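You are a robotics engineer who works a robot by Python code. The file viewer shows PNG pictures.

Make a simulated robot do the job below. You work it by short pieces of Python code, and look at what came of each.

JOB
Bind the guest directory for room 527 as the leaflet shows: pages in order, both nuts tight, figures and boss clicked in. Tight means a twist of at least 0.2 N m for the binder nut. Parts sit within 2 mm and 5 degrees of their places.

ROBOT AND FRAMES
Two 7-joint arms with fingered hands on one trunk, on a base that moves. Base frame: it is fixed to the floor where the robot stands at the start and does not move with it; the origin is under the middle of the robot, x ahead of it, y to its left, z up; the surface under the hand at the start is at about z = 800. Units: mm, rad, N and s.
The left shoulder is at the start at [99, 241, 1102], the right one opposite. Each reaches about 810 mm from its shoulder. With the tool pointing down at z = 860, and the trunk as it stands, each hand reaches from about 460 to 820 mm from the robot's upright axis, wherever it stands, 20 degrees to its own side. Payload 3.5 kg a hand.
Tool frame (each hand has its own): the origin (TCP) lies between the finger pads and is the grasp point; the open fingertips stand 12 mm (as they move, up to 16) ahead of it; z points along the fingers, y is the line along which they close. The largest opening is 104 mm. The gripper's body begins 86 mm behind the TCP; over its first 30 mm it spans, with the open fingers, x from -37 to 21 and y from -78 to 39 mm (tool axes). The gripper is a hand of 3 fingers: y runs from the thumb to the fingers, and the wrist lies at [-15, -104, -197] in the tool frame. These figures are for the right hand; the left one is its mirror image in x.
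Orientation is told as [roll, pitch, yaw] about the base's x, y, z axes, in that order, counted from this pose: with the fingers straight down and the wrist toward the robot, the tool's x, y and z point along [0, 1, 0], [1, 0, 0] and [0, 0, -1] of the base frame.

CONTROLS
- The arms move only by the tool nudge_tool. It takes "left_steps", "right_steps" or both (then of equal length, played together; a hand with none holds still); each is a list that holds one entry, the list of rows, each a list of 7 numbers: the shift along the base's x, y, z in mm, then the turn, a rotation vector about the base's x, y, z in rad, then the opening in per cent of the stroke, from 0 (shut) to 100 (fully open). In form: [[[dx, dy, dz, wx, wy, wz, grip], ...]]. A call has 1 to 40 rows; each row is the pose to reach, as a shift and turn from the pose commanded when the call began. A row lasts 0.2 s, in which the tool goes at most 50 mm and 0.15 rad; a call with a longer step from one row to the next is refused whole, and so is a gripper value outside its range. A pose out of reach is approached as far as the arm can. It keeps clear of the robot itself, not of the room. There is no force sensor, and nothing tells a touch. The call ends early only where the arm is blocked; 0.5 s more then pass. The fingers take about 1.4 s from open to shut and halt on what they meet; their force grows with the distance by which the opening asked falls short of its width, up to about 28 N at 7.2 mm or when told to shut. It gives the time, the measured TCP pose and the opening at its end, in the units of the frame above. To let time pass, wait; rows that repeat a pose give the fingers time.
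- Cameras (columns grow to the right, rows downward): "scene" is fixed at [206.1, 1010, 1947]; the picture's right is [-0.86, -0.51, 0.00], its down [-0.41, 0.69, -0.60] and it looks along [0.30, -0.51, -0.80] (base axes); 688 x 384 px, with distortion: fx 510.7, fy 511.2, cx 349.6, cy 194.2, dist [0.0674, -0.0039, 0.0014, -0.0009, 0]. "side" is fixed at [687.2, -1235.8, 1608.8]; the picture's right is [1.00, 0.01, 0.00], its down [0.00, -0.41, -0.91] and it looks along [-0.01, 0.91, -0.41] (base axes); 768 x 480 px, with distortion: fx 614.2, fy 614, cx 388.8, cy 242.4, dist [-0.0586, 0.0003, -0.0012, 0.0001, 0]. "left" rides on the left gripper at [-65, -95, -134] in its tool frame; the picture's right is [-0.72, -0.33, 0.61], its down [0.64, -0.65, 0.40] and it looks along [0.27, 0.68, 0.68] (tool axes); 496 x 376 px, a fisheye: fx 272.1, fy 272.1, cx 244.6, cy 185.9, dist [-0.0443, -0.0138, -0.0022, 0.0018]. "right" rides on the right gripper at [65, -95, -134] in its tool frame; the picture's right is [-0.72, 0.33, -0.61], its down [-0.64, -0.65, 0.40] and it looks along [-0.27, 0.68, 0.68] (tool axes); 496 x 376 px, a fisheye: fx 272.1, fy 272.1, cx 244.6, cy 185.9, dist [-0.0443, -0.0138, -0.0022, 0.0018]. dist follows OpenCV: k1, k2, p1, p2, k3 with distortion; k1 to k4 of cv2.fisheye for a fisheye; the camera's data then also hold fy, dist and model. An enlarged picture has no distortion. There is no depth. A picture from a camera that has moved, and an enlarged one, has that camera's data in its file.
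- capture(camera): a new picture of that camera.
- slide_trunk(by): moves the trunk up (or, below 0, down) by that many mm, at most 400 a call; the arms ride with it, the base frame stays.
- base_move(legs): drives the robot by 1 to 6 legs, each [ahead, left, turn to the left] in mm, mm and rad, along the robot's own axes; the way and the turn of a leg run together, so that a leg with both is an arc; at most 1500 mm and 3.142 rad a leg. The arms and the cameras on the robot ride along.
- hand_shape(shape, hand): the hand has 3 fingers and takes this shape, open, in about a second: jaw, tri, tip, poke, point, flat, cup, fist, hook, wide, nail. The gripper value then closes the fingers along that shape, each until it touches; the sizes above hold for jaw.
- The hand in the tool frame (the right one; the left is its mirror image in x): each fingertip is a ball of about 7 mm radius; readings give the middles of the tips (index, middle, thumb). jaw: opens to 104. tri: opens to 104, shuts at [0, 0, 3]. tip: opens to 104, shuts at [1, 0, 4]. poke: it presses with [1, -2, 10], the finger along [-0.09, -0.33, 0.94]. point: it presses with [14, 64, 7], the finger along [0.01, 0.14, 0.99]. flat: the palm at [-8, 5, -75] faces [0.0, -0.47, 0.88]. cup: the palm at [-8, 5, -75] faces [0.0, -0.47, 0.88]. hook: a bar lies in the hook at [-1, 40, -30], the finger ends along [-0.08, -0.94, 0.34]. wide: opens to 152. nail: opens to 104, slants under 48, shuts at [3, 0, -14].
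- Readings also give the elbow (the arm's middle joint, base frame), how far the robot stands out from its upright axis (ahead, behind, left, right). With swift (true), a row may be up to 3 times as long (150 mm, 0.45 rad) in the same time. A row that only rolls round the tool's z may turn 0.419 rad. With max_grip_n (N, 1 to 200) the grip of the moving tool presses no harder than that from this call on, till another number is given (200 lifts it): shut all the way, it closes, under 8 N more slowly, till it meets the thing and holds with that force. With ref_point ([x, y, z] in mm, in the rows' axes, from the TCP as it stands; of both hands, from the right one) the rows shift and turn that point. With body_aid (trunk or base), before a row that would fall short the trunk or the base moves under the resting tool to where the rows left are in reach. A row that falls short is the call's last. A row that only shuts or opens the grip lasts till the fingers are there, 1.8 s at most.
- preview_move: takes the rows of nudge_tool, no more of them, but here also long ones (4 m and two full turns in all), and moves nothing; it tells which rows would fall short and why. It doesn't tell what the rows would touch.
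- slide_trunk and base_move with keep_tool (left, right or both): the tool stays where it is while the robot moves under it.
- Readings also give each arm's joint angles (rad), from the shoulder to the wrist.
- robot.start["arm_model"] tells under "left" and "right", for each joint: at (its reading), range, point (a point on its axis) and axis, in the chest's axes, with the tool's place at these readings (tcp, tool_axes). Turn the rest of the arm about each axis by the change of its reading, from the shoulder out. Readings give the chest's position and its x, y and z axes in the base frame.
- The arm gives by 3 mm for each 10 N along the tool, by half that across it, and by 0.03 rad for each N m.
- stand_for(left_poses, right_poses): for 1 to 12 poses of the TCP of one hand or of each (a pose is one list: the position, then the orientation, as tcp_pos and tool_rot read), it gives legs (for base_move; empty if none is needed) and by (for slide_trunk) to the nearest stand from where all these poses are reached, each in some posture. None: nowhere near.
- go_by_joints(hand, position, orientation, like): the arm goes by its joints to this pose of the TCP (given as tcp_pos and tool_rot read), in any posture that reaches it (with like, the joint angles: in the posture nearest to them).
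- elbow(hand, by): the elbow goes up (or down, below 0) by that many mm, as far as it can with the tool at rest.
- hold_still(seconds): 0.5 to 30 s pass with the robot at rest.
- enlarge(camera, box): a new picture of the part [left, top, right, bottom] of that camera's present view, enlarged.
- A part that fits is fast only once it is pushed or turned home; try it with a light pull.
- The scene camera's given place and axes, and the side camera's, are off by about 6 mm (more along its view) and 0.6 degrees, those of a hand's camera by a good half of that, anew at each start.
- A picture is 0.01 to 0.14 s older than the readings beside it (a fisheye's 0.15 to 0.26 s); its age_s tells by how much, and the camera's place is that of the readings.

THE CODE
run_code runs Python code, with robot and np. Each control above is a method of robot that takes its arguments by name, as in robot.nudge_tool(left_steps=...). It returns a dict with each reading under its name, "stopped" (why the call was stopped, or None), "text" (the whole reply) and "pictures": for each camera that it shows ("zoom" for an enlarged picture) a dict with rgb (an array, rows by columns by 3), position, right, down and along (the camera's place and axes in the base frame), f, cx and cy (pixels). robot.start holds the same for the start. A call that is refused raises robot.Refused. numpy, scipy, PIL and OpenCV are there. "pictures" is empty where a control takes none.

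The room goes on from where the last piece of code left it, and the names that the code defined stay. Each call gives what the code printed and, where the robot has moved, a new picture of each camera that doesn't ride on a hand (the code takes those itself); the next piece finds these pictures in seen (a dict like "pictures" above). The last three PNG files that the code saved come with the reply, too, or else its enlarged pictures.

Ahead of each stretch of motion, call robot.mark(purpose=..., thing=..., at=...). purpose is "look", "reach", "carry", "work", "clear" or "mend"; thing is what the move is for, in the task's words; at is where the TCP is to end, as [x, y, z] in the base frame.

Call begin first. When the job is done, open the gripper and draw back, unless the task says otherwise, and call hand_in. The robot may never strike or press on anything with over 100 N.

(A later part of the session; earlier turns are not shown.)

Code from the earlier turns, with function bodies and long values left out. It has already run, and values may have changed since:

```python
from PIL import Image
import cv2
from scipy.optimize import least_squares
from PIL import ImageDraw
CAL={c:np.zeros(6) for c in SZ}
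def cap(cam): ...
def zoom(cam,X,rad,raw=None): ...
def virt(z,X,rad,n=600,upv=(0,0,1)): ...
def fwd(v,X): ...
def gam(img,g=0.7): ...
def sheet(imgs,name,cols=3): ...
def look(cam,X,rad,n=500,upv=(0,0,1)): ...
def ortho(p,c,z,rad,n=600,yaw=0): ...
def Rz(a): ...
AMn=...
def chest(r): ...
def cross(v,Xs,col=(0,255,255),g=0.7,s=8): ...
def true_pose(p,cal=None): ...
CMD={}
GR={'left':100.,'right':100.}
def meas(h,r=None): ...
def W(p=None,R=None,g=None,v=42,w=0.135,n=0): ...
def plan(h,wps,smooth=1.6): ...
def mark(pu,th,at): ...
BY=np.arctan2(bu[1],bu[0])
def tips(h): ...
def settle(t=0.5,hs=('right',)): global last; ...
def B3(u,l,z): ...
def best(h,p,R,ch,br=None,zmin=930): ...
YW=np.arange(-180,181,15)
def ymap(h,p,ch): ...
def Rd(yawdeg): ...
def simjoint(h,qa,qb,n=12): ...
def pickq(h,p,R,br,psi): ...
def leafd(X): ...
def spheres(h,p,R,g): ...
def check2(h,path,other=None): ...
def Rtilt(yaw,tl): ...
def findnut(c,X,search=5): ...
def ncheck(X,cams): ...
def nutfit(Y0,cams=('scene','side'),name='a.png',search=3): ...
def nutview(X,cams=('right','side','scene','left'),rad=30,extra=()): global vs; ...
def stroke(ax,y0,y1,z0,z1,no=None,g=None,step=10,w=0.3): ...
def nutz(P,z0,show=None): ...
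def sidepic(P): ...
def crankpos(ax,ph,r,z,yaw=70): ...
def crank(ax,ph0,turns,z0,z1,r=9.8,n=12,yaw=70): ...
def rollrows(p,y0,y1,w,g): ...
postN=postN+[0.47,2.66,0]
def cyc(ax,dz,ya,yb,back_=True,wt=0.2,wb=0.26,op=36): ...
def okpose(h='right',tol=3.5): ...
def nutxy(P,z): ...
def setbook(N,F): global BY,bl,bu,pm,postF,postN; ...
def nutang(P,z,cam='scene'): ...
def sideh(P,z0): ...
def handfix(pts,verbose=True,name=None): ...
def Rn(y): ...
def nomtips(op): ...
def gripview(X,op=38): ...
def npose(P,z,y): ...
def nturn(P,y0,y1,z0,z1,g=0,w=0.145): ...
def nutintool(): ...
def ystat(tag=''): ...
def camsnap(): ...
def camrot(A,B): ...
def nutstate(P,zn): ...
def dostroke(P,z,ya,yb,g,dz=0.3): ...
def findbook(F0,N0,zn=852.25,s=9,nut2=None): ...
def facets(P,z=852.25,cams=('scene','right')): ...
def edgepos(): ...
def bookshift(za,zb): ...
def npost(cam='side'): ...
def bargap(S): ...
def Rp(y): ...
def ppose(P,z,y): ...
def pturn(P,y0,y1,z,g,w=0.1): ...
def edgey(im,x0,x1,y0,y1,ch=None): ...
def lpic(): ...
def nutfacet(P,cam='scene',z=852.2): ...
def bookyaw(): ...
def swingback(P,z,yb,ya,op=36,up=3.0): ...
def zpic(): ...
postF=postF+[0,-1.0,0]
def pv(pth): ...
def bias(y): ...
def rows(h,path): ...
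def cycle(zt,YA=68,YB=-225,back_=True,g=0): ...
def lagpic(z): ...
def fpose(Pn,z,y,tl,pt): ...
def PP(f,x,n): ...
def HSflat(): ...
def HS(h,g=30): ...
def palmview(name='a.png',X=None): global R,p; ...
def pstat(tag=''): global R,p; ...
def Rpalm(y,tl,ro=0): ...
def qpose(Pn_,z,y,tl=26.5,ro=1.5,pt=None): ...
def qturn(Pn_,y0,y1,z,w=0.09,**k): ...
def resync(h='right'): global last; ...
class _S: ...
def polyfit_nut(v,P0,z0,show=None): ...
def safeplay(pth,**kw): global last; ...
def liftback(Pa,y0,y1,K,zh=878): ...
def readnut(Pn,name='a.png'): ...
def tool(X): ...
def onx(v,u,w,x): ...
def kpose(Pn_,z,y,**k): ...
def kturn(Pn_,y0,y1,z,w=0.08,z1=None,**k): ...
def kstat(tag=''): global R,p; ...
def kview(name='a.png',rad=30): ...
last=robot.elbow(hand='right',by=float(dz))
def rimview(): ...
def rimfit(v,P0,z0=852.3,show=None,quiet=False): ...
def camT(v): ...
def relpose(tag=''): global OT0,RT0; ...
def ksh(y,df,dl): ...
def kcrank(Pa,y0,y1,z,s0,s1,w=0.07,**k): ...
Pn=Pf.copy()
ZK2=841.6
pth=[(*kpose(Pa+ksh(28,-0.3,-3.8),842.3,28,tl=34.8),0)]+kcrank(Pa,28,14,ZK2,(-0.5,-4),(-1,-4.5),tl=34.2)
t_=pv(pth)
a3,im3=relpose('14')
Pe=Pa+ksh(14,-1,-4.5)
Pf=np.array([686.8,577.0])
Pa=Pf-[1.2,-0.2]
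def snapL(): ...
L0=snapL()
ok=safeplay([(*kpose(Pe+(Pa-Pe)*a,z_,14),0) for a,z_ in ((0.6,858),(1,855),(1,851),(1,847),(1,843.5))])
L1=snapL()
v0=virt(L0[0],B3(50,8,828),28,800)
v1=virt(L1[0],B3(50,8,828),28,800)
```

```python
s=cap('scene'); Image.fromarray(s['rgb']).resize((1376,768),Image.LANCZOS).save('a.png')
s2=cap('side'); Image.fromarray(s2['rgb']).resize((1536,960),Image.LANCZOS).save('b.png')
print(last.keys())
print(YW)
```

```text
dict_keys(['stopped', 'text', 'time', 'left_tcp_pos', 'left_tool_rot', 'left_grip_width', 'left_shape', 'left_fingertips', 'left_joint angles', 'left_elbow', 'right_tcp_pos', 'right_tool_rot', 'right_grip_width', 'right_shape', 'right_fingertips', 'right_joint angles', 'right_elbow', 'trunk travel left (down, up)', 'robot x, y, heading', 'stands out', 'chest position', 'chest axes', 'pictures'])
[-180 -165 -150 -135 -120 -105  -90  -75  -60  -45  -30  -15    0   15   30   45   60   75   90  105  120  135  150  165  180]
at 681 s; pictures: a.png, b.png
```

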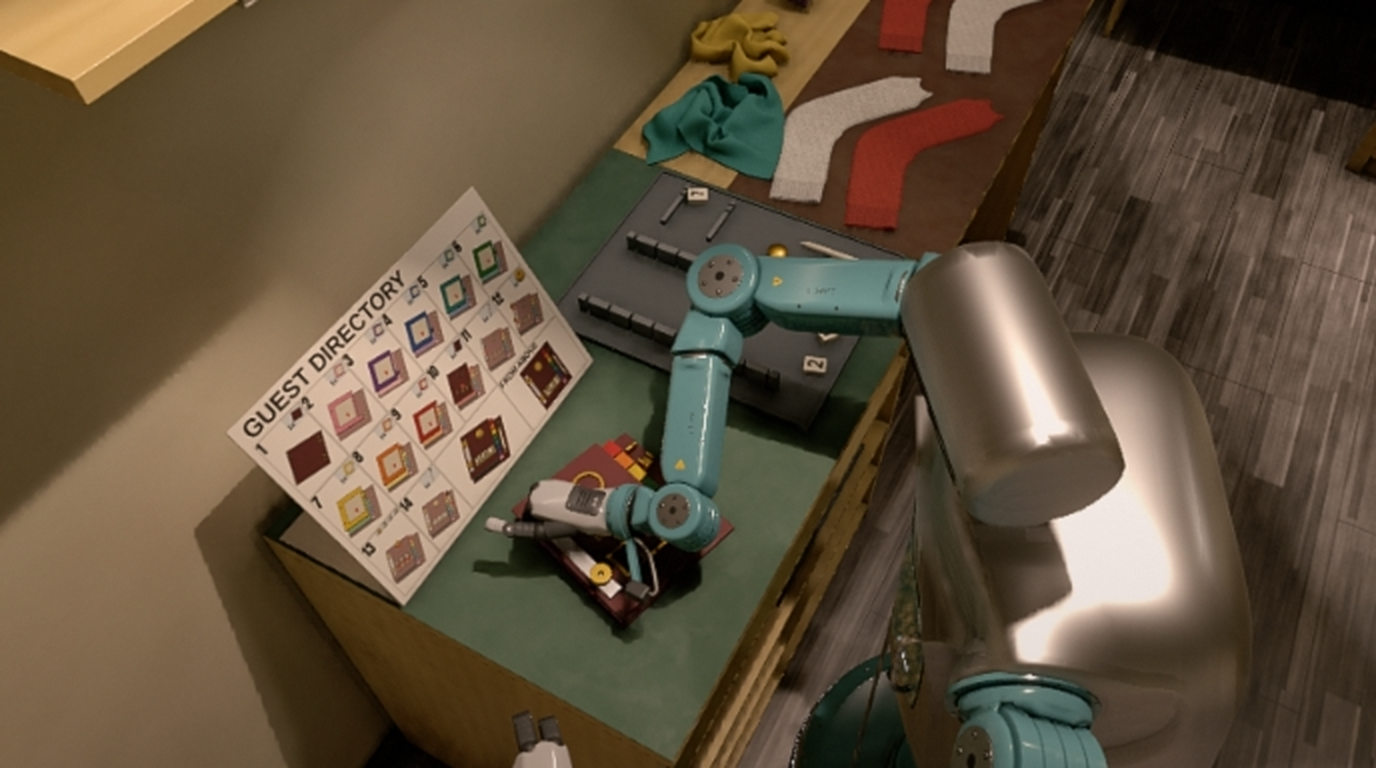

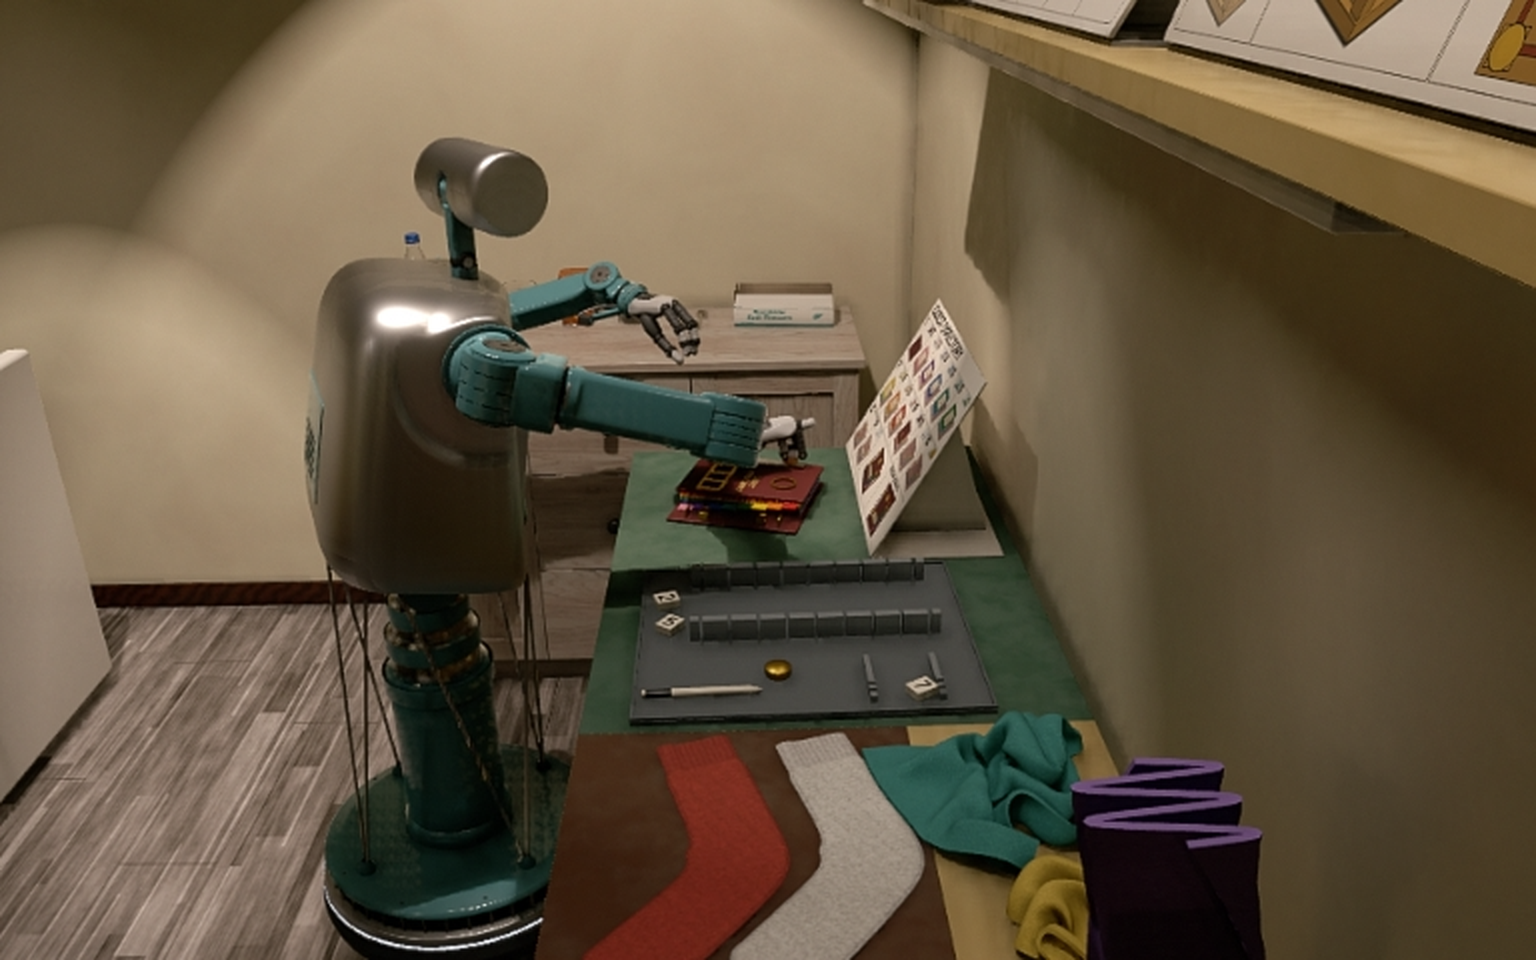

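```python
ch=chest(last); print(ch, last['robot x, y, heading'], last['trunk travel left (down, up)'], last['stands out'])
print(np.array(last['right_joint angles']), AMn['right']['rng'])
spots={'t7':(839.5,-37.6,822),'t5':(533,109,822),'t2':(523,173,822),'boss':(672,6,822),'pen':(588,-37,815),'f5':B3(-49.6,-40.3,846),'f7':B3(-49.6,-104.4,846),'ring':B3(59,-72,846),'clip':B3(0,-161,822)}
def chest_at(x,y,hd,dz=0):
    bx,by,bh=last['robot x, y, heading']; Rr=Rz(hd-bh); c=chest(last)
    return (Rr@(c[0]-[bx,by,0])+[x,y,dz], Rr@c[1])
def showmap(ch,names=None):
    print('      ',''.join('|' if y%90==0 else ' ' for y in YW))
    for n,p in spots.items():
        if names and n not in names: continue
        a=ymap('right',p,ch); print('%-5s+'%n,a[0],'  -',a[1])
showmap(ch)
for st in ((25,400,0.43),(25,420,0.0),(0,350,0.0)):
    print(st); showmap(chest_at(*st))
```

```text
(array([ 198.3,  434.1, 1105.3]), array([[ 0.88, -0.42,  0.2 ],
       [ 0.41,  0.91,  0.09],
       [-0.22,  0.  ,  0.98]])) [125.4, 401.2, 0.43] [-200.0, 554.0] [642.0, 240.0, 576.0, 382.0]
[ 1.53  0.36 -1.87  1.83 -0.   -1.64  1.93] [[-1.15  2.97]
 [-0.4   2.57]
 [-2.57  2.57]
 [ 0.03  2.51]
 [-2.86  2.86]
 [-2.01  2.01]
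 [-3.    3.  ]]
       |     |     |     |     |
t7   + .....45666855773.........   - .....45678999973.........
t5   + 433210........01223444444   - 433210........01223444444
t2   + 332110..........011233333   - 332110..........011233333
boss + 4445555433334455677655444   - 0112235433334455655543310
pen  + 5555533211222333455666555   - 1122233211222333445544321
f5   + 5432222223344433342258865   - 4432210012344433345678764
f7   + 6543333334432111122256776   - 5443321001232111123456765
ring + 3211122233445545512687643   - 3211001233445545567987543
clip + 5444333333321101121456765   - 5444320.01221101123456765
(25, 400, 0.43)
       |     |     |     |     |
t7   + .........340.............   - .........343.............
t5   + 5544443210000123467776655   - 3210002210000123466655543
t2   + 4444332100...012345667654   - 43220.0100...012345666544
boss + ..22345676675578964......   - ..22345677777775764......
pen  + 3455566554554556786422123   - 1233346554555556554322101
f5   + ......123344566661268753.   - ......123344566678998753.
f7   + 4322222333445444522587654   - 3321000123445444567887643
ring + .......23455667503686....   - .......23455678999986....
clip + 3322223333444444404887643   - 3321000123444444567986543
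(25, 420, 0.0)
       |     |     |     |     |
t7   + .........................   - .........................
t5   + 2222333343333433688754332   - 210.013343333456787654332
t2   + 3222233343322331378765433   - 3210001343322334678765433
boss + .....455666732573........   - .....455679999973........
pen  + ..22334565564448862......   - ..22334567778999762......
f5   + ...........012331221.....   - ...........012333321.....
f7   + .........123445623543....   - .........123445666543....
ring + ...........023302........   - ...........023333........
clip + .......01234567504653....   - .......01234567777653....
(0, 350, 0.0)
       |     |     |     |     |
t7   + .........................   - .........................
t5   + 2222333344444441478765432   - 210.012344444456788654332
t2   + 3222333334443443158875433   - 321.011334443445678765433
boss + ......45666750474........   - ......45678999984........
pen  + ...2334455566136975......   - ...2334456778899875......
f5   + ..............00.........   - ..............000........
f7   + ...........01223022......   - ...........01223332......
ring + .........................   - .........................
clip + ..........123444243......   - ..........123445543......
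at 681 s; pictures: none, as the robot has not moved
```

```python
import itertools,time
BYd=np.degrees(BY); f2=B3(-49.6,-72.4,846)
def mg(p,y,ch,br=-1):
    b=best('right',p,Rd(y),ch,br,zmin=1000); return -1 if b is None else b[1]
def score(ch,verbose=False):
    o={}
    o['t7']=min(mg(spots['t7'],-57.3,ch),mg(spots['f7'],BYd-90,ch),mg(spots['f7'],BYd-60,ch))
    o['t5a']=min(mg(spots['t5'],57.8,ch),mg(spots['f5'],BYd,ch)); o['t5b']=min(mg(spots['t5'],237.8,ch),mg(spots['f5'],BYd+180,ch))
    o['t2a']=min(mg(spots['t2'],20.7,ch),mg(f2,BYd,ch)); o['t2b']=min(mg(spots['t2'],200.7,ch),mg(f2,BYd+180,ch))
    o['pen']=min(mg(spots['pen'],-87,ch),mg(spots['clip'],BYd+90,ch))
    return {k:round(float(v),2) for k,v in o.items()}
t=time.time(); res=[]
for x,y,hd,dz in itertools.product((125,85,45),(401,340,280),(0.43,0.7,0.2),(0,60)):
    o=score(chest_at(x,y,hd,dz)); res.append((min(o['t7'],max(o['t5a'],o['t5b']),max(o['t2a'],o['t2b']),o['pen']),(x,y,hd,dz),o))
print(time.time()-t)
print(score(chest(last)))
for r in sorted(res,key=lambda r:-r[0])[:12]: print(r)
```

```text
2.00927734375
{'t7': 0.03, 't5a': 0.19, 't5b': 0.13, 't2a': -1.0, 't2b': 0.29, 'pen': 0.26}
(0.15, (125, 401, 0.7, 60), {'t7': 0.18, 't5a': 0.25, 't5b': 0.14, 't2a': -1.0, 't2b': 0.25, 'pen': 0.15})
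(0.1, (125, 340, 0.7, 0), {'t7': 0.1, 't5a': 0.1, 't5b': -1.0, 't2a': -1.0, 't2b': 0.14, 'pen': 0.13})
(0.1, (125, 340, 0.7, 60), {'t7': 0.1, 't5a': 0.13, 't5b': 0.1, 't2a': -1.0, 't2b': 0.23, 'pen': 0.22})
(0.07, (85, 401, 0.43, 0), {'t7': 0.07, 't5a': 0.3, 't5b': 0.03, 't2a': -1.0, 't2b': 0.45, 'pen': 0.41})
(0.06, (125, 401, 0.7, 0), {'t7': 0.17, 't5a': 0.13, 't5b': 0.04, 't2a': -1.0, 't2b': 0.16, 'pen': 0.06})
(0.06, (125, 401, 0.2, 0), {'t7': 0.06, 't5a': 0.21, 't5b': 0.14, 't2a': -1.0, 't2b': 0.37, 'pen': 0.38})
(0.06, (125, 340, 0.43, 0), {'t7': 0.06, 't5a': 0.03, 't5b': 0.15, 't2a': -1.0, 't2b': 0.32, 'pen': 0.18})
(0.04, (85, 401, 0.7, 0), {'t7': 0.04, 't5a': 0.21, 't5b': -1.0, 't2a': -1.0, 't2b': 0.31, 'pen': 0.2})
(0.04, (85, 401, 0.7, 60), {'t7': 0.04, 't5a': 0.31, 't5b': 0.06, 't2a': 0.03, 't2b': 0.4, 'pen': 0.29})
(0.04, (85, 280, 0.7, 0), {'t7': 0.04, 't5a': 0.03, 't5b': 0.15, 't2a': -1.0, 't2b': 0.32, 'pen': 0.18})
(0.04, (45, 340, 0.43, 60), {'t7': 0.04, 't5a': 0.36, 't5b': -1.0, 't2a': 0.03, 't2b': 0.35, 'pen': 0.48})
(0.04, (45, 340, 0.7, 0), {'t7': 0.04, 't5a': 0.23, 't5b': 0.04, 't2a': -1.0, 't2b': 0.45, 'pen': 0.42})
at 681 s; pictures: none, as the robot has not moved
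```

```python
def rectpts(c,yawdeg,L,Wd,z):
    a=np.radians(yawdeg); e=np.array([np.cos(a),np.sin(a),0]); f=np.array([-np.sin(a),np.cos(a),0]); c=np.r_[c[:2],z]
    return np.array([c+e*sx*L/2+f*sy*Wd/2 for sx,sy in ((1,1),(1,-1),(-1,-1),(-1,1))])
ims=[]
for cam in ('scene','side'):
    for nm,c,z in (('7',(839.5,-37.6),820.3),('boss',(672.2,6.1),817.6)):
        zz=zoom(cam,np.r_[c,z],55); v=ortho(zz,c,z,40,500)
        ims.append(cross(v,rectpts(c,32.7,30,24,z)) if nm=='7' else cross(v,np.r_[c,z]))
sheet(ims,'a.png',2)
print(CAL)
```

```text
{'scene': array([ 0.  , -0.  , -0.  , -2.06, -2.03,  8.02]), 'side': array([ 0.  , -0.  ,  0.01,  4.33,  0.12, -7.66]), 'left': array([ 0.01, -0.  ,  0.  ,  1.36, -0.06,  2.02]), 'right': array([-0.  ,  0.  , -0.  ,  3.7 ,  1.74, -0.84])}
at 681 s; pictures: a.png
```

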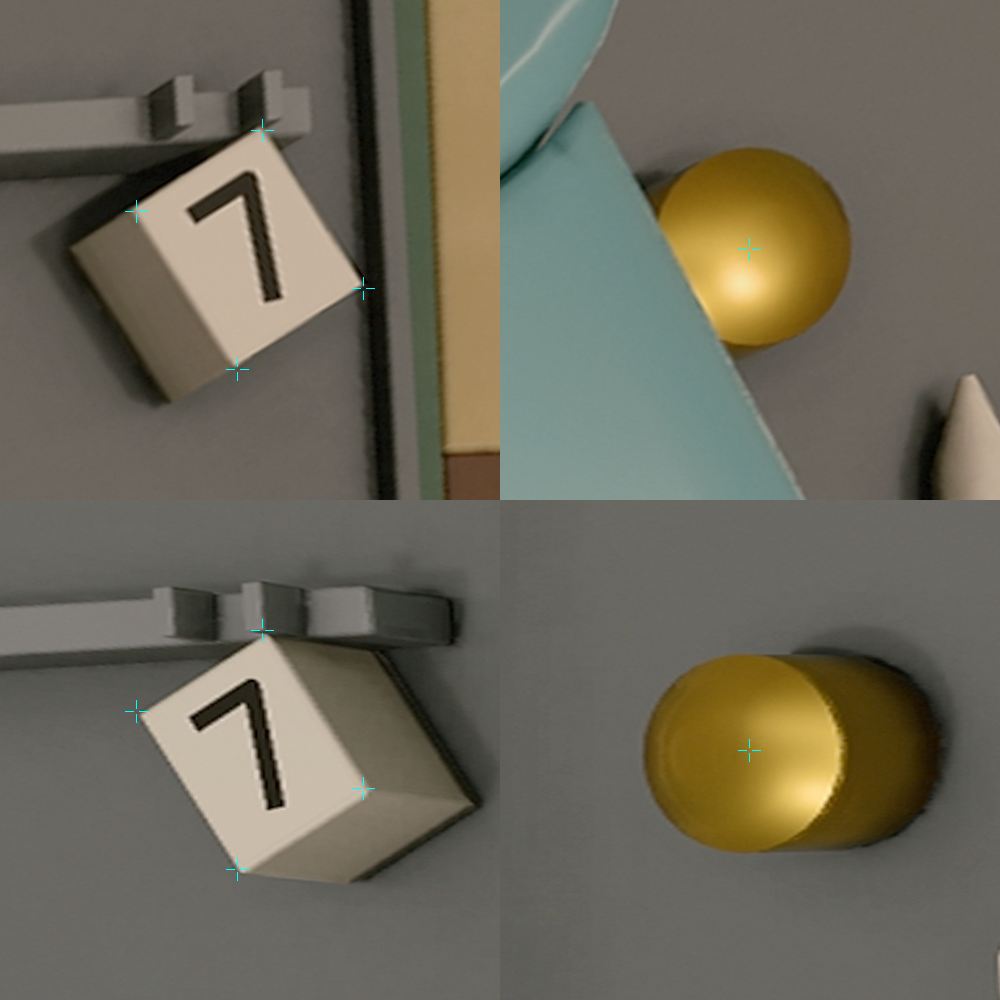

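```python
pL,RL=meas('left'); TL=tips('left'); print(last['left_fingertips'],last['left_grip_width'])
ims=[cross(look('side',pL,35,600),list(TL)+[pL]), cross(look('left',pL,35,600,upv=-RL[:,2]),list(TL)+[pL]), cross(look('scene',pL,35,600),list(TL)+[pL])]
for cam in ('scene','side'):
    c=(845,-50); zz=zoom(cam,np.r_[c,812],55); v=ortho(zz,c,812.2,36,600); ims.append(gam(v['rgb']))
sheet(ims,'a.png',3)
```

```text
[[-5.8, 14.3, 4.5], [11.1, 13.8, 4.4], [1.2, -14.9, 2.6]] 14.1
at 681 s; pictures: a.png
```

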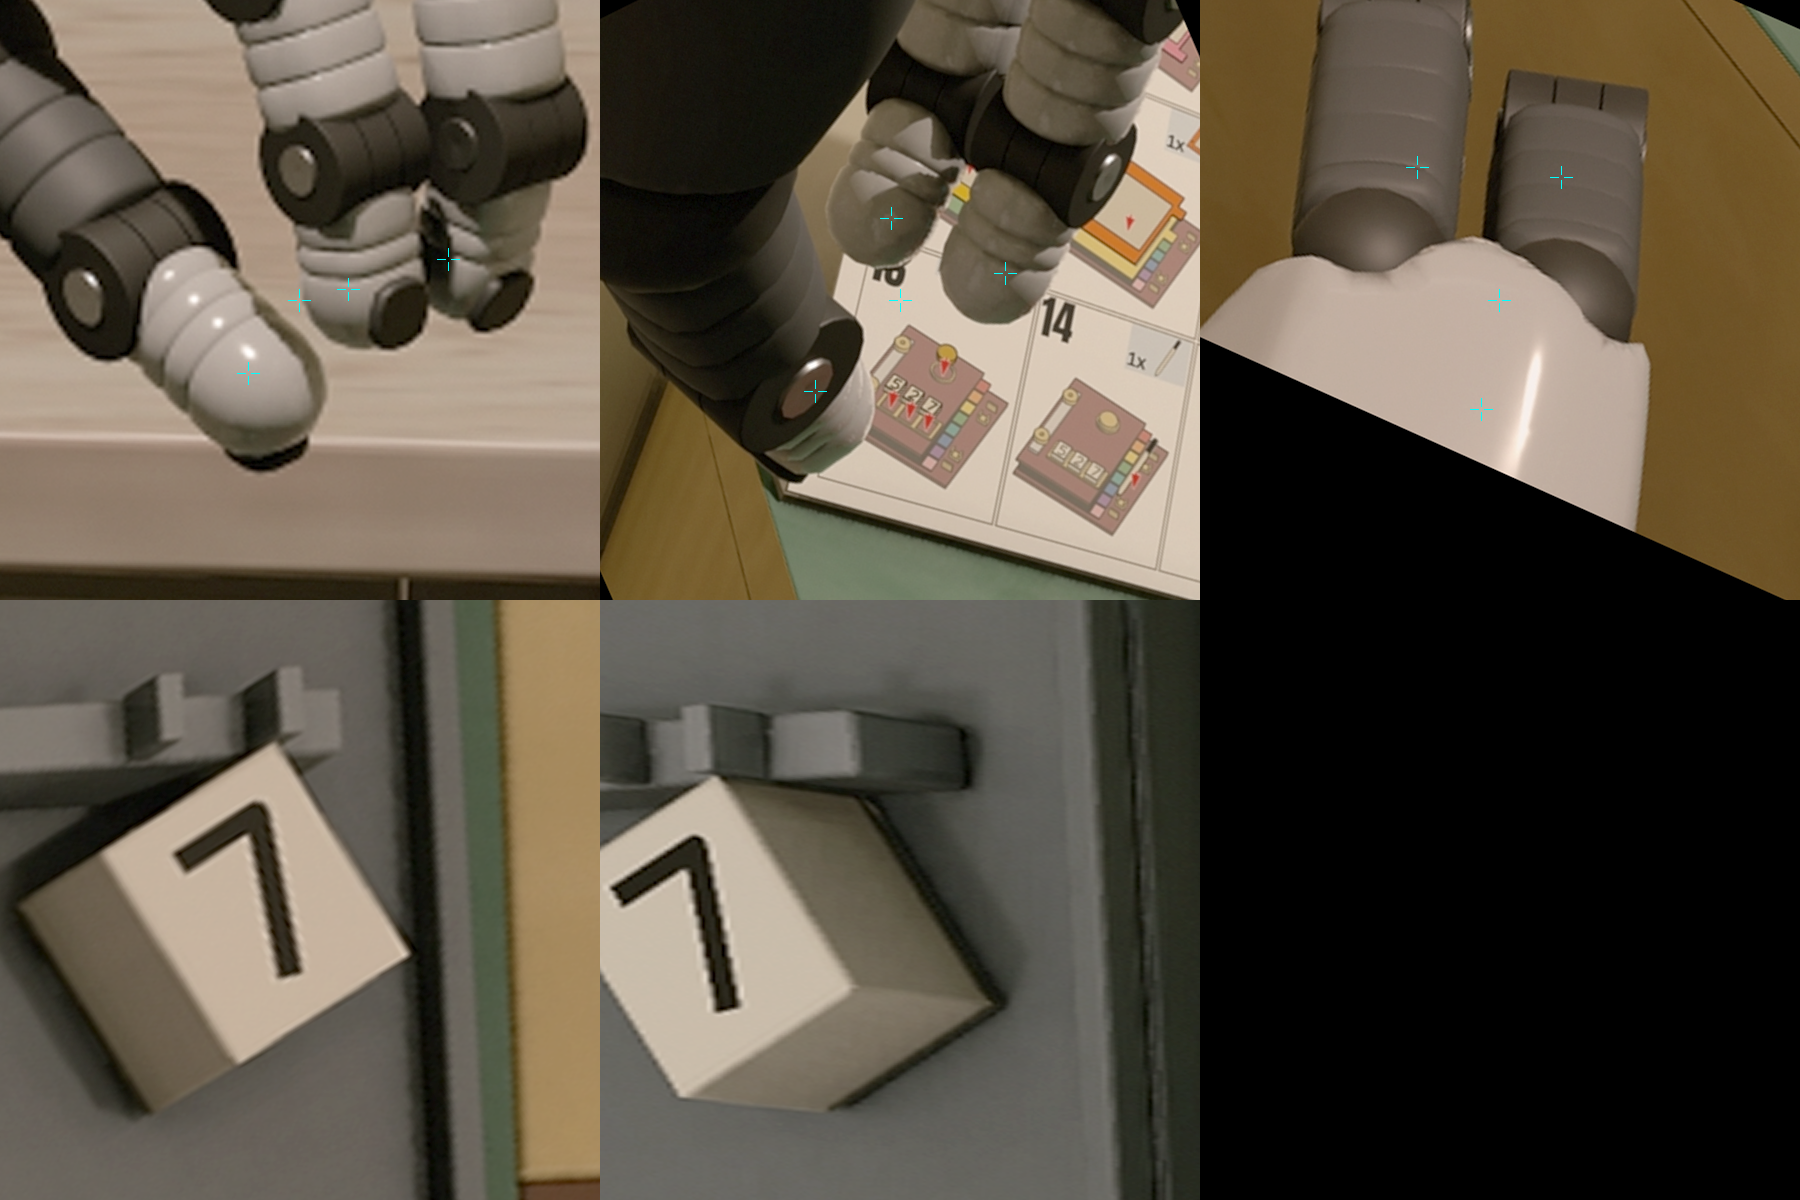

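```python
T7=np.array([839.5,-37.6,820.3])
up1=[(*kpose(Pa,z,14),0) for z in (847,854)]
c0=CMD['right']; CMD['right']=up1[-1][:2]
p1,R1=kpose(Pa,885,14)
pth=up1+plan('right',[W(p1,R1,v=22),W((690,450,925),Rtilt(0,18)),W((740,200,925),Rtilt(-35,5)),W((839,-36,872),Rtilt(-57.3,2.5))])
CMD['right']=c0
print(len(pth)); print(robot.preview_move(right_steps=[rows('right',pth)])['text'][:600])
check2('right',pth)
```

```text
21
every row is in reach
right fingertips at the last pose, as now bent (base frame): [[844.0, -30.0, 937.0], [829.0, -37.0, 940.0], [900.0, -58.0, 917.0]]
leaflet    60   63   67   77   90  104  118  127  123  116  110  109  124  147  172  166  162  168  185  206  216
zmin      804  811  818  836  857  876  896  909  912  913  913  913  914  912  905  897  888  880  871  864  861
other     999  999  999  999  999  999  999  999  999  999  999  999  999  999  999  999  999  999  999  999  999
ikerr       0    0    0    0    0    0    0    0    0    0    0    0    0    0    0    0    0    0    0    0    0
marg       36   36   35   32   25   17    9    4    4    5    8   11   15   19   26   34   42   49   56   62   64
q end [ 1.52  1.46 -1.38  1.39  0.87 -1.37  1.47] elbow [ 496.  -20. 1090.]
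at 681 s; pictures: scene, side
```

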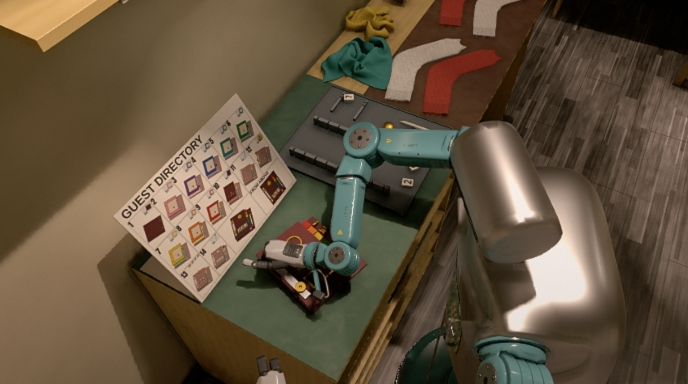

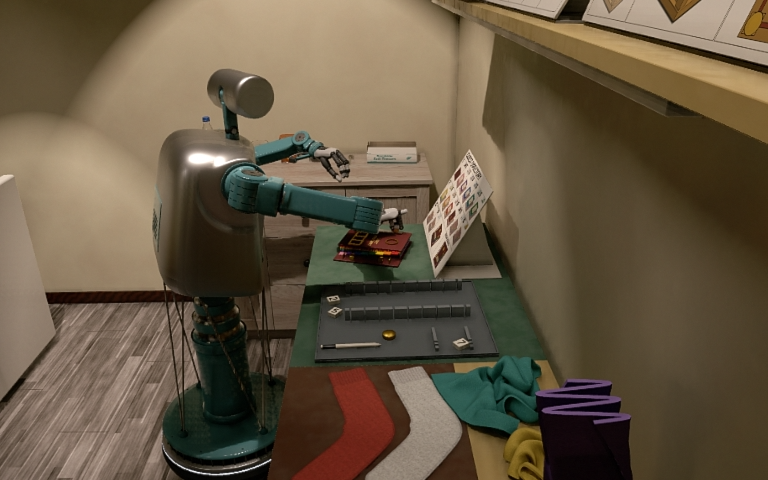

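```python
c0=CMD['right']; CMD['right']=up1[-1][:2]
pth=up1+plan('right',[W(p1,R1,v=22),W((725,450,915),Rtilt(-3,28)),W((785,200,915),Rtilt(-35,12)),W((839,-36,868),Rtilt(-57.3,2.5))])
CMD['right']=c0
print(pv(pth)); check2('right',pth)
mark('clear','binder nut',p1); ok=safeplay(pth[:2]) if False else None
mark('reach','figure 7',(839,-36,821))
ok=safeplay(pth)
if ok:
    last=robot.hand_shape(shape='tip',hand='right'); GR['right']=100
    settle(0.5)
```

```text
every row is in reach
leaflet    60   63   66   75   83   88   94   96   90   82   74   72   90  120  148  138  140  154  178  204  215
zmin      804  811  818  835  854  870  887  898  901  902  902  902  903  902  896  889  881  874  866  860  857
other     999  999  999  999  999  999  999  999  999  999  999  999  999  999  999  999  999  999  999  999  999
ikerr       0    0    0    0    0    0    0    0    0    0    0    0    0    0    0    0    0    0    0    0    0
marg       36   36   35   32   26   18   11    6    5    6    9   12   17   21   28   36   43   50   57   62   64
q end [ 1.44  1.46 -1.3   1.39  0.86 -1.37  1.47] elbow [ 496.  -20. 1087.]
right t=686.9 tcp [840.7 -35.4 867.2] err [ 1.7  0.6 -0.8] rot err mrad [ 1.31 -2.72 -1.79] w 96.0 
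   q [ 1.55  1.46 -1.43  1.39  0.87 -1.35  1.48] elbow [500.2, -17.3, 1089.8] tips [[0.9, 56.8, 2.8], [-9.5, -3.9, -47.0], [-0.5, -61.2, 1.7]] stopped None
at 687 s; pictures: scene, side
```

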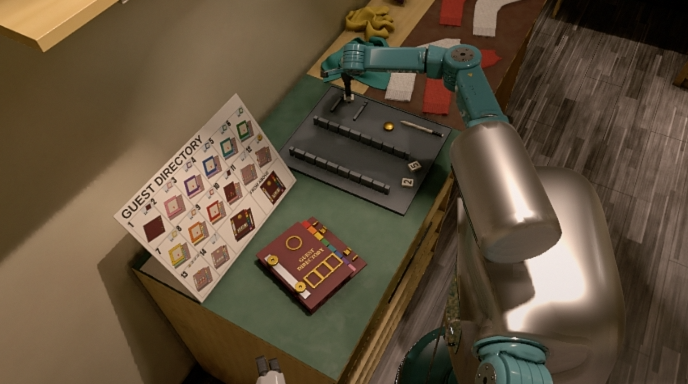

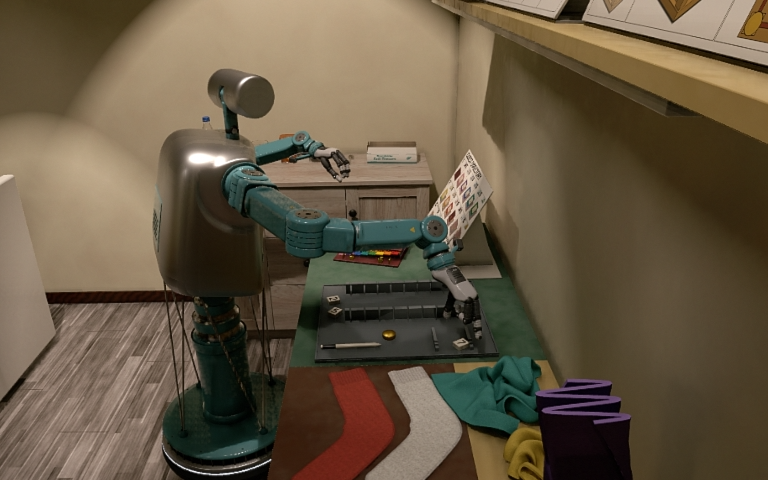

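```python
v,w=findbook(postF,postN,852.25,6,nut2=852.35)
c=B3(-49.6,-72.4,838); zs=zoom('scene',c,70); vf=ortho(zs,c,838,58,1160,BY)
pts=np.concatenate([rectpts(B3(-49.6,l,838),np.degrees(BY),30.8,25.2,838) for l in (-40.3,-72.4,-104.4)])
Image.fromarray(cross(vf,pts)).save('a.png')
c=B3(59,-72,837.7); vr=ortho(zoom('scene',c,45),c,837.7,30,600,BY)
th=np.linspace(0,2*np.pi,12,endpoint=False); cir=lambda c,r: c+r*np.c_[np.cos(th),np.sin(th),0*th]
im1=cross(vr,np.r_[cir(c,16.15),cir(c,20.2)],s=3)
vt=look('right',T7,40,600); im2=cross(vt,rectpts(T7,32.7,30,24,820.3))
sheet([im1,im2],'b.png',2)
```

```text
scores 0.81 0.78
book [589.74 601.54 849.1 ] [687.01 576.98 849.1 ] dist 100.32 yaw -14.17
at 692 s; pictures: a.png, b.png
```

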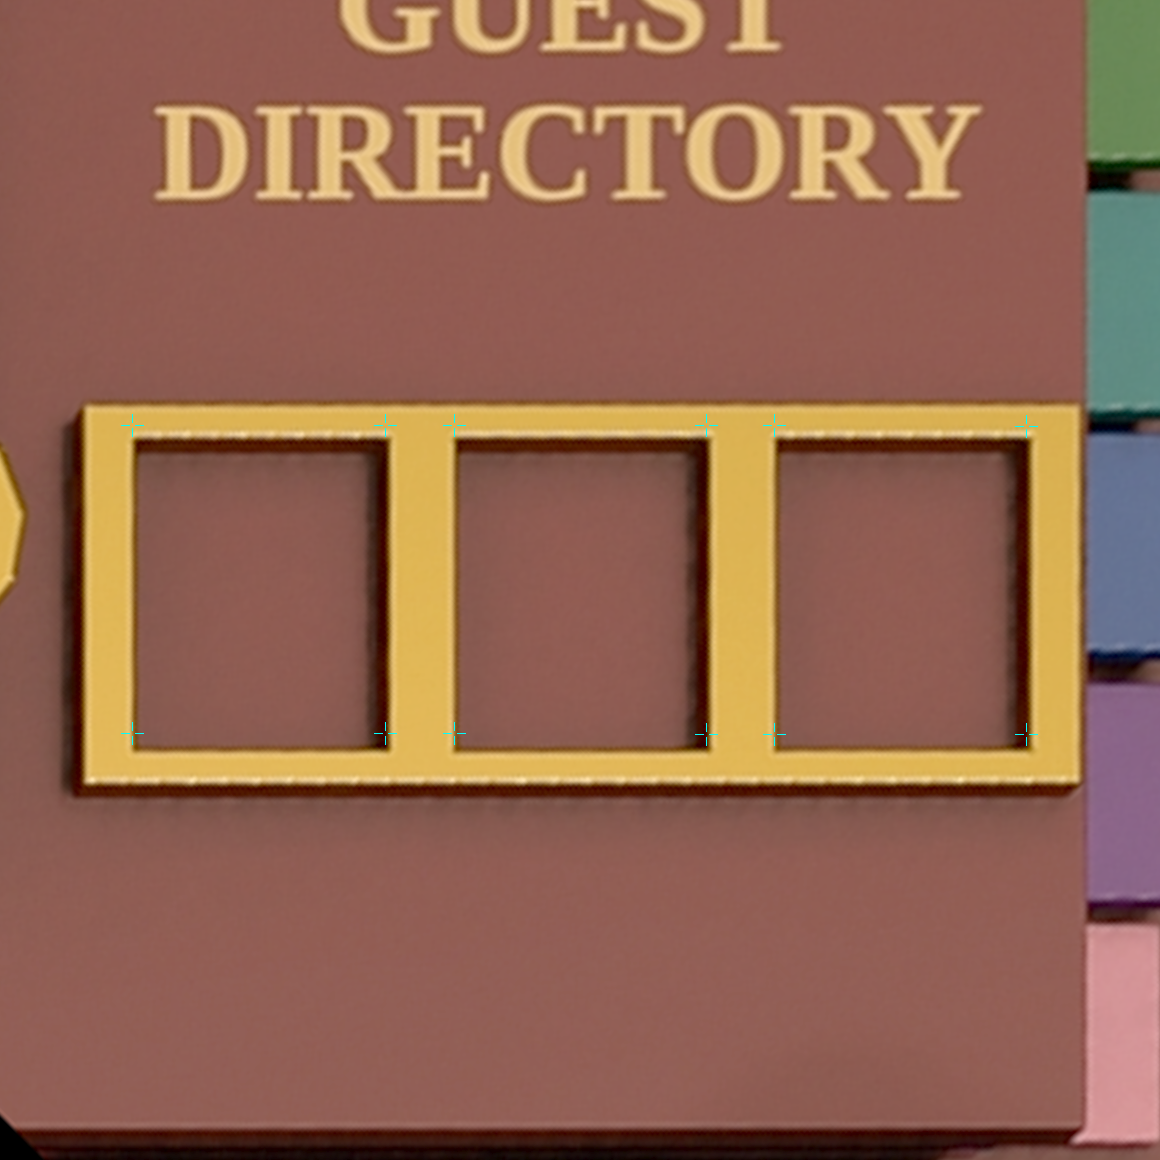

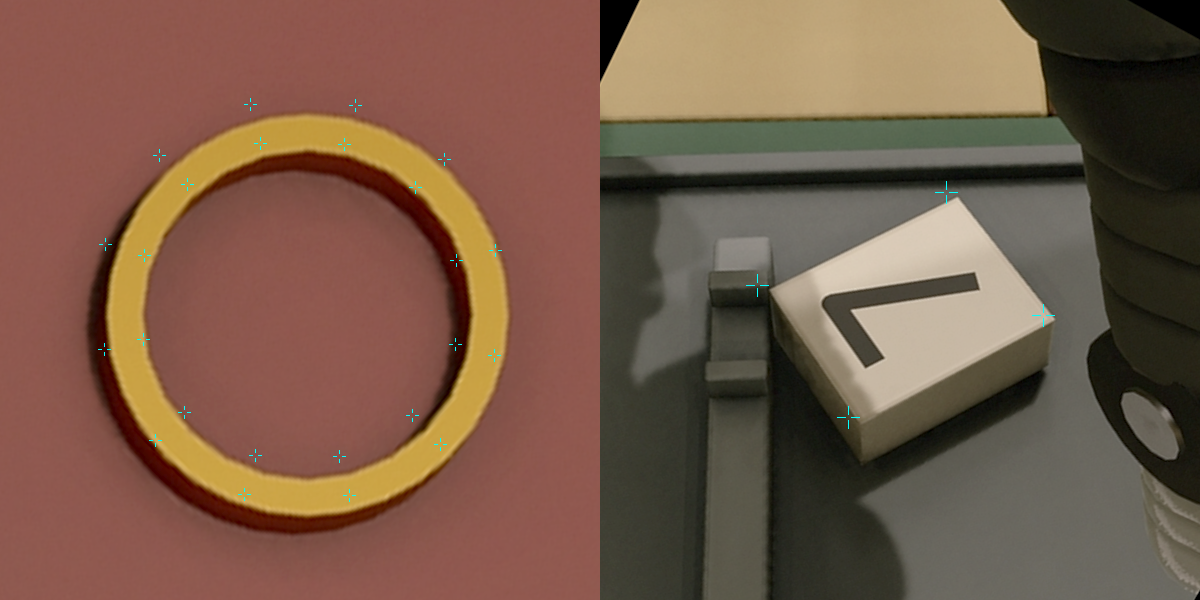

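```python
from scipy.ndimage import map_coordinates as mc
def efit(views,model,x0,wins=(1.6,0.8,0.5,0.4),fix=None,ns=12,show=None,sig=1.3,minq=1.0,verbose=True,prior=None):
    """model(x,cam position,view index)->(n,2,3) segments; windows in mm"""
    x=np.array(x0,float); free=[i for i in range(len(x)) if not fix or i not in fix]; G=[]
    for v in views:
        I=cv2.GaussianBlur(gam(v['rgb'],0.6).astype(np.float32),(0,0),sig); G.append(I)
    t=np.linspace(0.1,0.9,ns); ocs=[true_pose(v['src'])[1] for v in views]
    def pts(x,k):
        E=np.array(model(x,ocs[k],k)); P=(E[:,0][:,None]+(E[:,1]-E[:,0])[:,None]*t[None,:,None]).reshape(-1,3)
        D=np.repeat(E[:,1]-E[:,0],ns,0); D=D/np.linalg.norm(D,axis=1)[:,None]; return P,D
    for wn in wins:
        T=[]
        for k,v in enumerate(views):
            P,D=pts(x,k); U=fwd(v,P); d=fwd(v,P+0.2*D)-U; d/=np.linalg.norm(d,axis=1)[:,None]; n=np.c_[-d[:,1],d[:,0]]
            c=P.mean(0); J=np.array([fwd(v,c+e)[0]-fwd(v,c)[0] for e in np.eye(3)]); sc=np.linalg.svd(J)[1][0]
            s=np.arange(-wn*sc-1,wn*sc+1.01,0.5); Q=U[:,None]+n[:,None]*s[None,:,None]
            prof=np.stack([np.mean([mc(G[k][...,c_],[Q[...,1]+o*d[:,1:2],Q[...,0]+o*d[:,0:1]],order=1,mode='nearest') for o in (-3,0,3)],0) for c_ in range(3)],-1)
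            g=np.linalg.norm(np.gradient(prof,axis=1),axis=2)*2; i=g[:,1:-1].argmax(1)+1; r=np.arange(len(i))
            a,b,c2=g[r,i-1],g[r,i],g[r,i+1]; off=np.clip(0.5*(a-c2)/(a-2*b+c2-1e-9),-1,1); ok=(b>minq)&(b>=a)&(b>=c2)
            T.append((U+n*(s[i]+0.5*off)[:,None],n,ok,sc))
        def res(y):
            xx=x.copy(); xx[free]=y; o=[]
            for k,v in enumerate(views):
                P,_=pts(xx,k); U,n,ok,sc=T[k]
                if len(P)!=len(U): o.append(np.full(ok.sum(),3.)); continue
                o.append((((fwd(v,P)-U)*n).sum(1)/sc)[ok])
            if prior is not None: o.append(prior(xx))
            return np.concatenate(o)
        s_=least_squares(res,x[free],loss='cauchy',f_scale=0.12 if wn<1 else 0.3); x[free]=s_.x
    r=res(x[free])
    if verbose: print('  fit',x.round(2),'med res %.3f'%np.median(np.abs(r)),'inl %.2f'%(np.abs(r)<0.2).mean(),'n',len(r))
    if show is not None:
        for k,v in enumerate(views):
            im=Image.fromarray(gam(v['rgb'],0.7)); dr=ImageDraw.Draw(im)
            for u in fwd(v,pts(x,k)[0]): dr.ellipse([*(u-.8),*(u+.8)],fill=(0,255,255))
            show.append(np.array(im))
    return x
def loop(P): return [(P[i],P[(i+1)%len(P)]) for i in range(len(P))]
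def frames_m(x,oc=None,k=0):
    # x: cx,cy,z,yaw,L,W,pitch,outerL,outerW
    a=np.radians(x[3]); f=np.array([-np.sin(a),np.cos(a)]); E=[]
    for j in (-1,0,1): E+=loop(rectpts(x[:2]+j*x[6]*f,x[3],x[4],x[5],x[2]))
    return E+loop(rectpts(x[:2],x[3],x[7],x[8],x[2]))
c=B3(-50.9,-72.6,838); vs=[virt(zoom('scene',c,70),c,58,900),virt(zoom('side',c,70),c,58,900)]; sh=[]
XF=efit(vs[:1],frames_m,[c[0],c[1],838,np.degrees(BY),31.1,25.6,32.05,38.2,99.7],fix=[2],show=sh)
sh.append(cross(vs[1],[e[0] for e in frames_m(XF)])); sheet(sh,'a.png',2)
def circ(c,r,z,n=24):
    t=np.arange(n)*2*np.pi/n; return np.c_[c[0]+r*np.cos(t),c[1]+r*np.sin(t),np.full(n,z)]
def ring_m(x,oc=None,k=0): return loop(circ(x,x[3],x[2]))+loop(circ(x,x[4],x[2]))
c=B3(57.5,-72.8,837.7); vs=[virt(zoom('scene',c,35),c,28,600),virt(zoom('side',c,35),c,28,600)]; sh=[]
XR=efit(vs[:1],ring_m,[c[0],c[1],837.7,16.3,20.1],fix=[2],ns=3,show=sh); sh.append(cross(vs[1],circ(XR,XR[4],XR[2],8)))
def tile_top(x,oc=None,k=0): return loop(rectpts(x,x[3],x[4],x[5],x[2]))
vs=[virt(zoom(cm,T7,35),T7,28,600) for cm in ('scene','side','right')]
x=efit(vs[1:2],tile_top,[*T7,32.7,30,24],fix=[2],show=sh); x=efit(vs[2:],tile_top,[*(T7-[1.5,0,0]),32.7,30,24],fix=[2],show=sh); sh.append(vs[0]['rgb'])
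sheet(sh,'b.png',3)
```

```text
fit [571.13 531.44 838.   -14.14  31.37  25.62  32.08  37.8   99.53] med res 0.016 inl 1.00 n 192
  fit [676.22 504.83 837.7   16.48  20.14] med res 0.032 inl 1.00 n 144
  fit [839.   -38.62 820.3   32.69  30.57  24.64] med res 0.014 inl 0.96 n 48
  fit [838.09 -36.9  820.3   32.73  30.09  24.01] med res 0.003 inl 1.00 n 48
at 696 s; pictures: a.png, b.png
```

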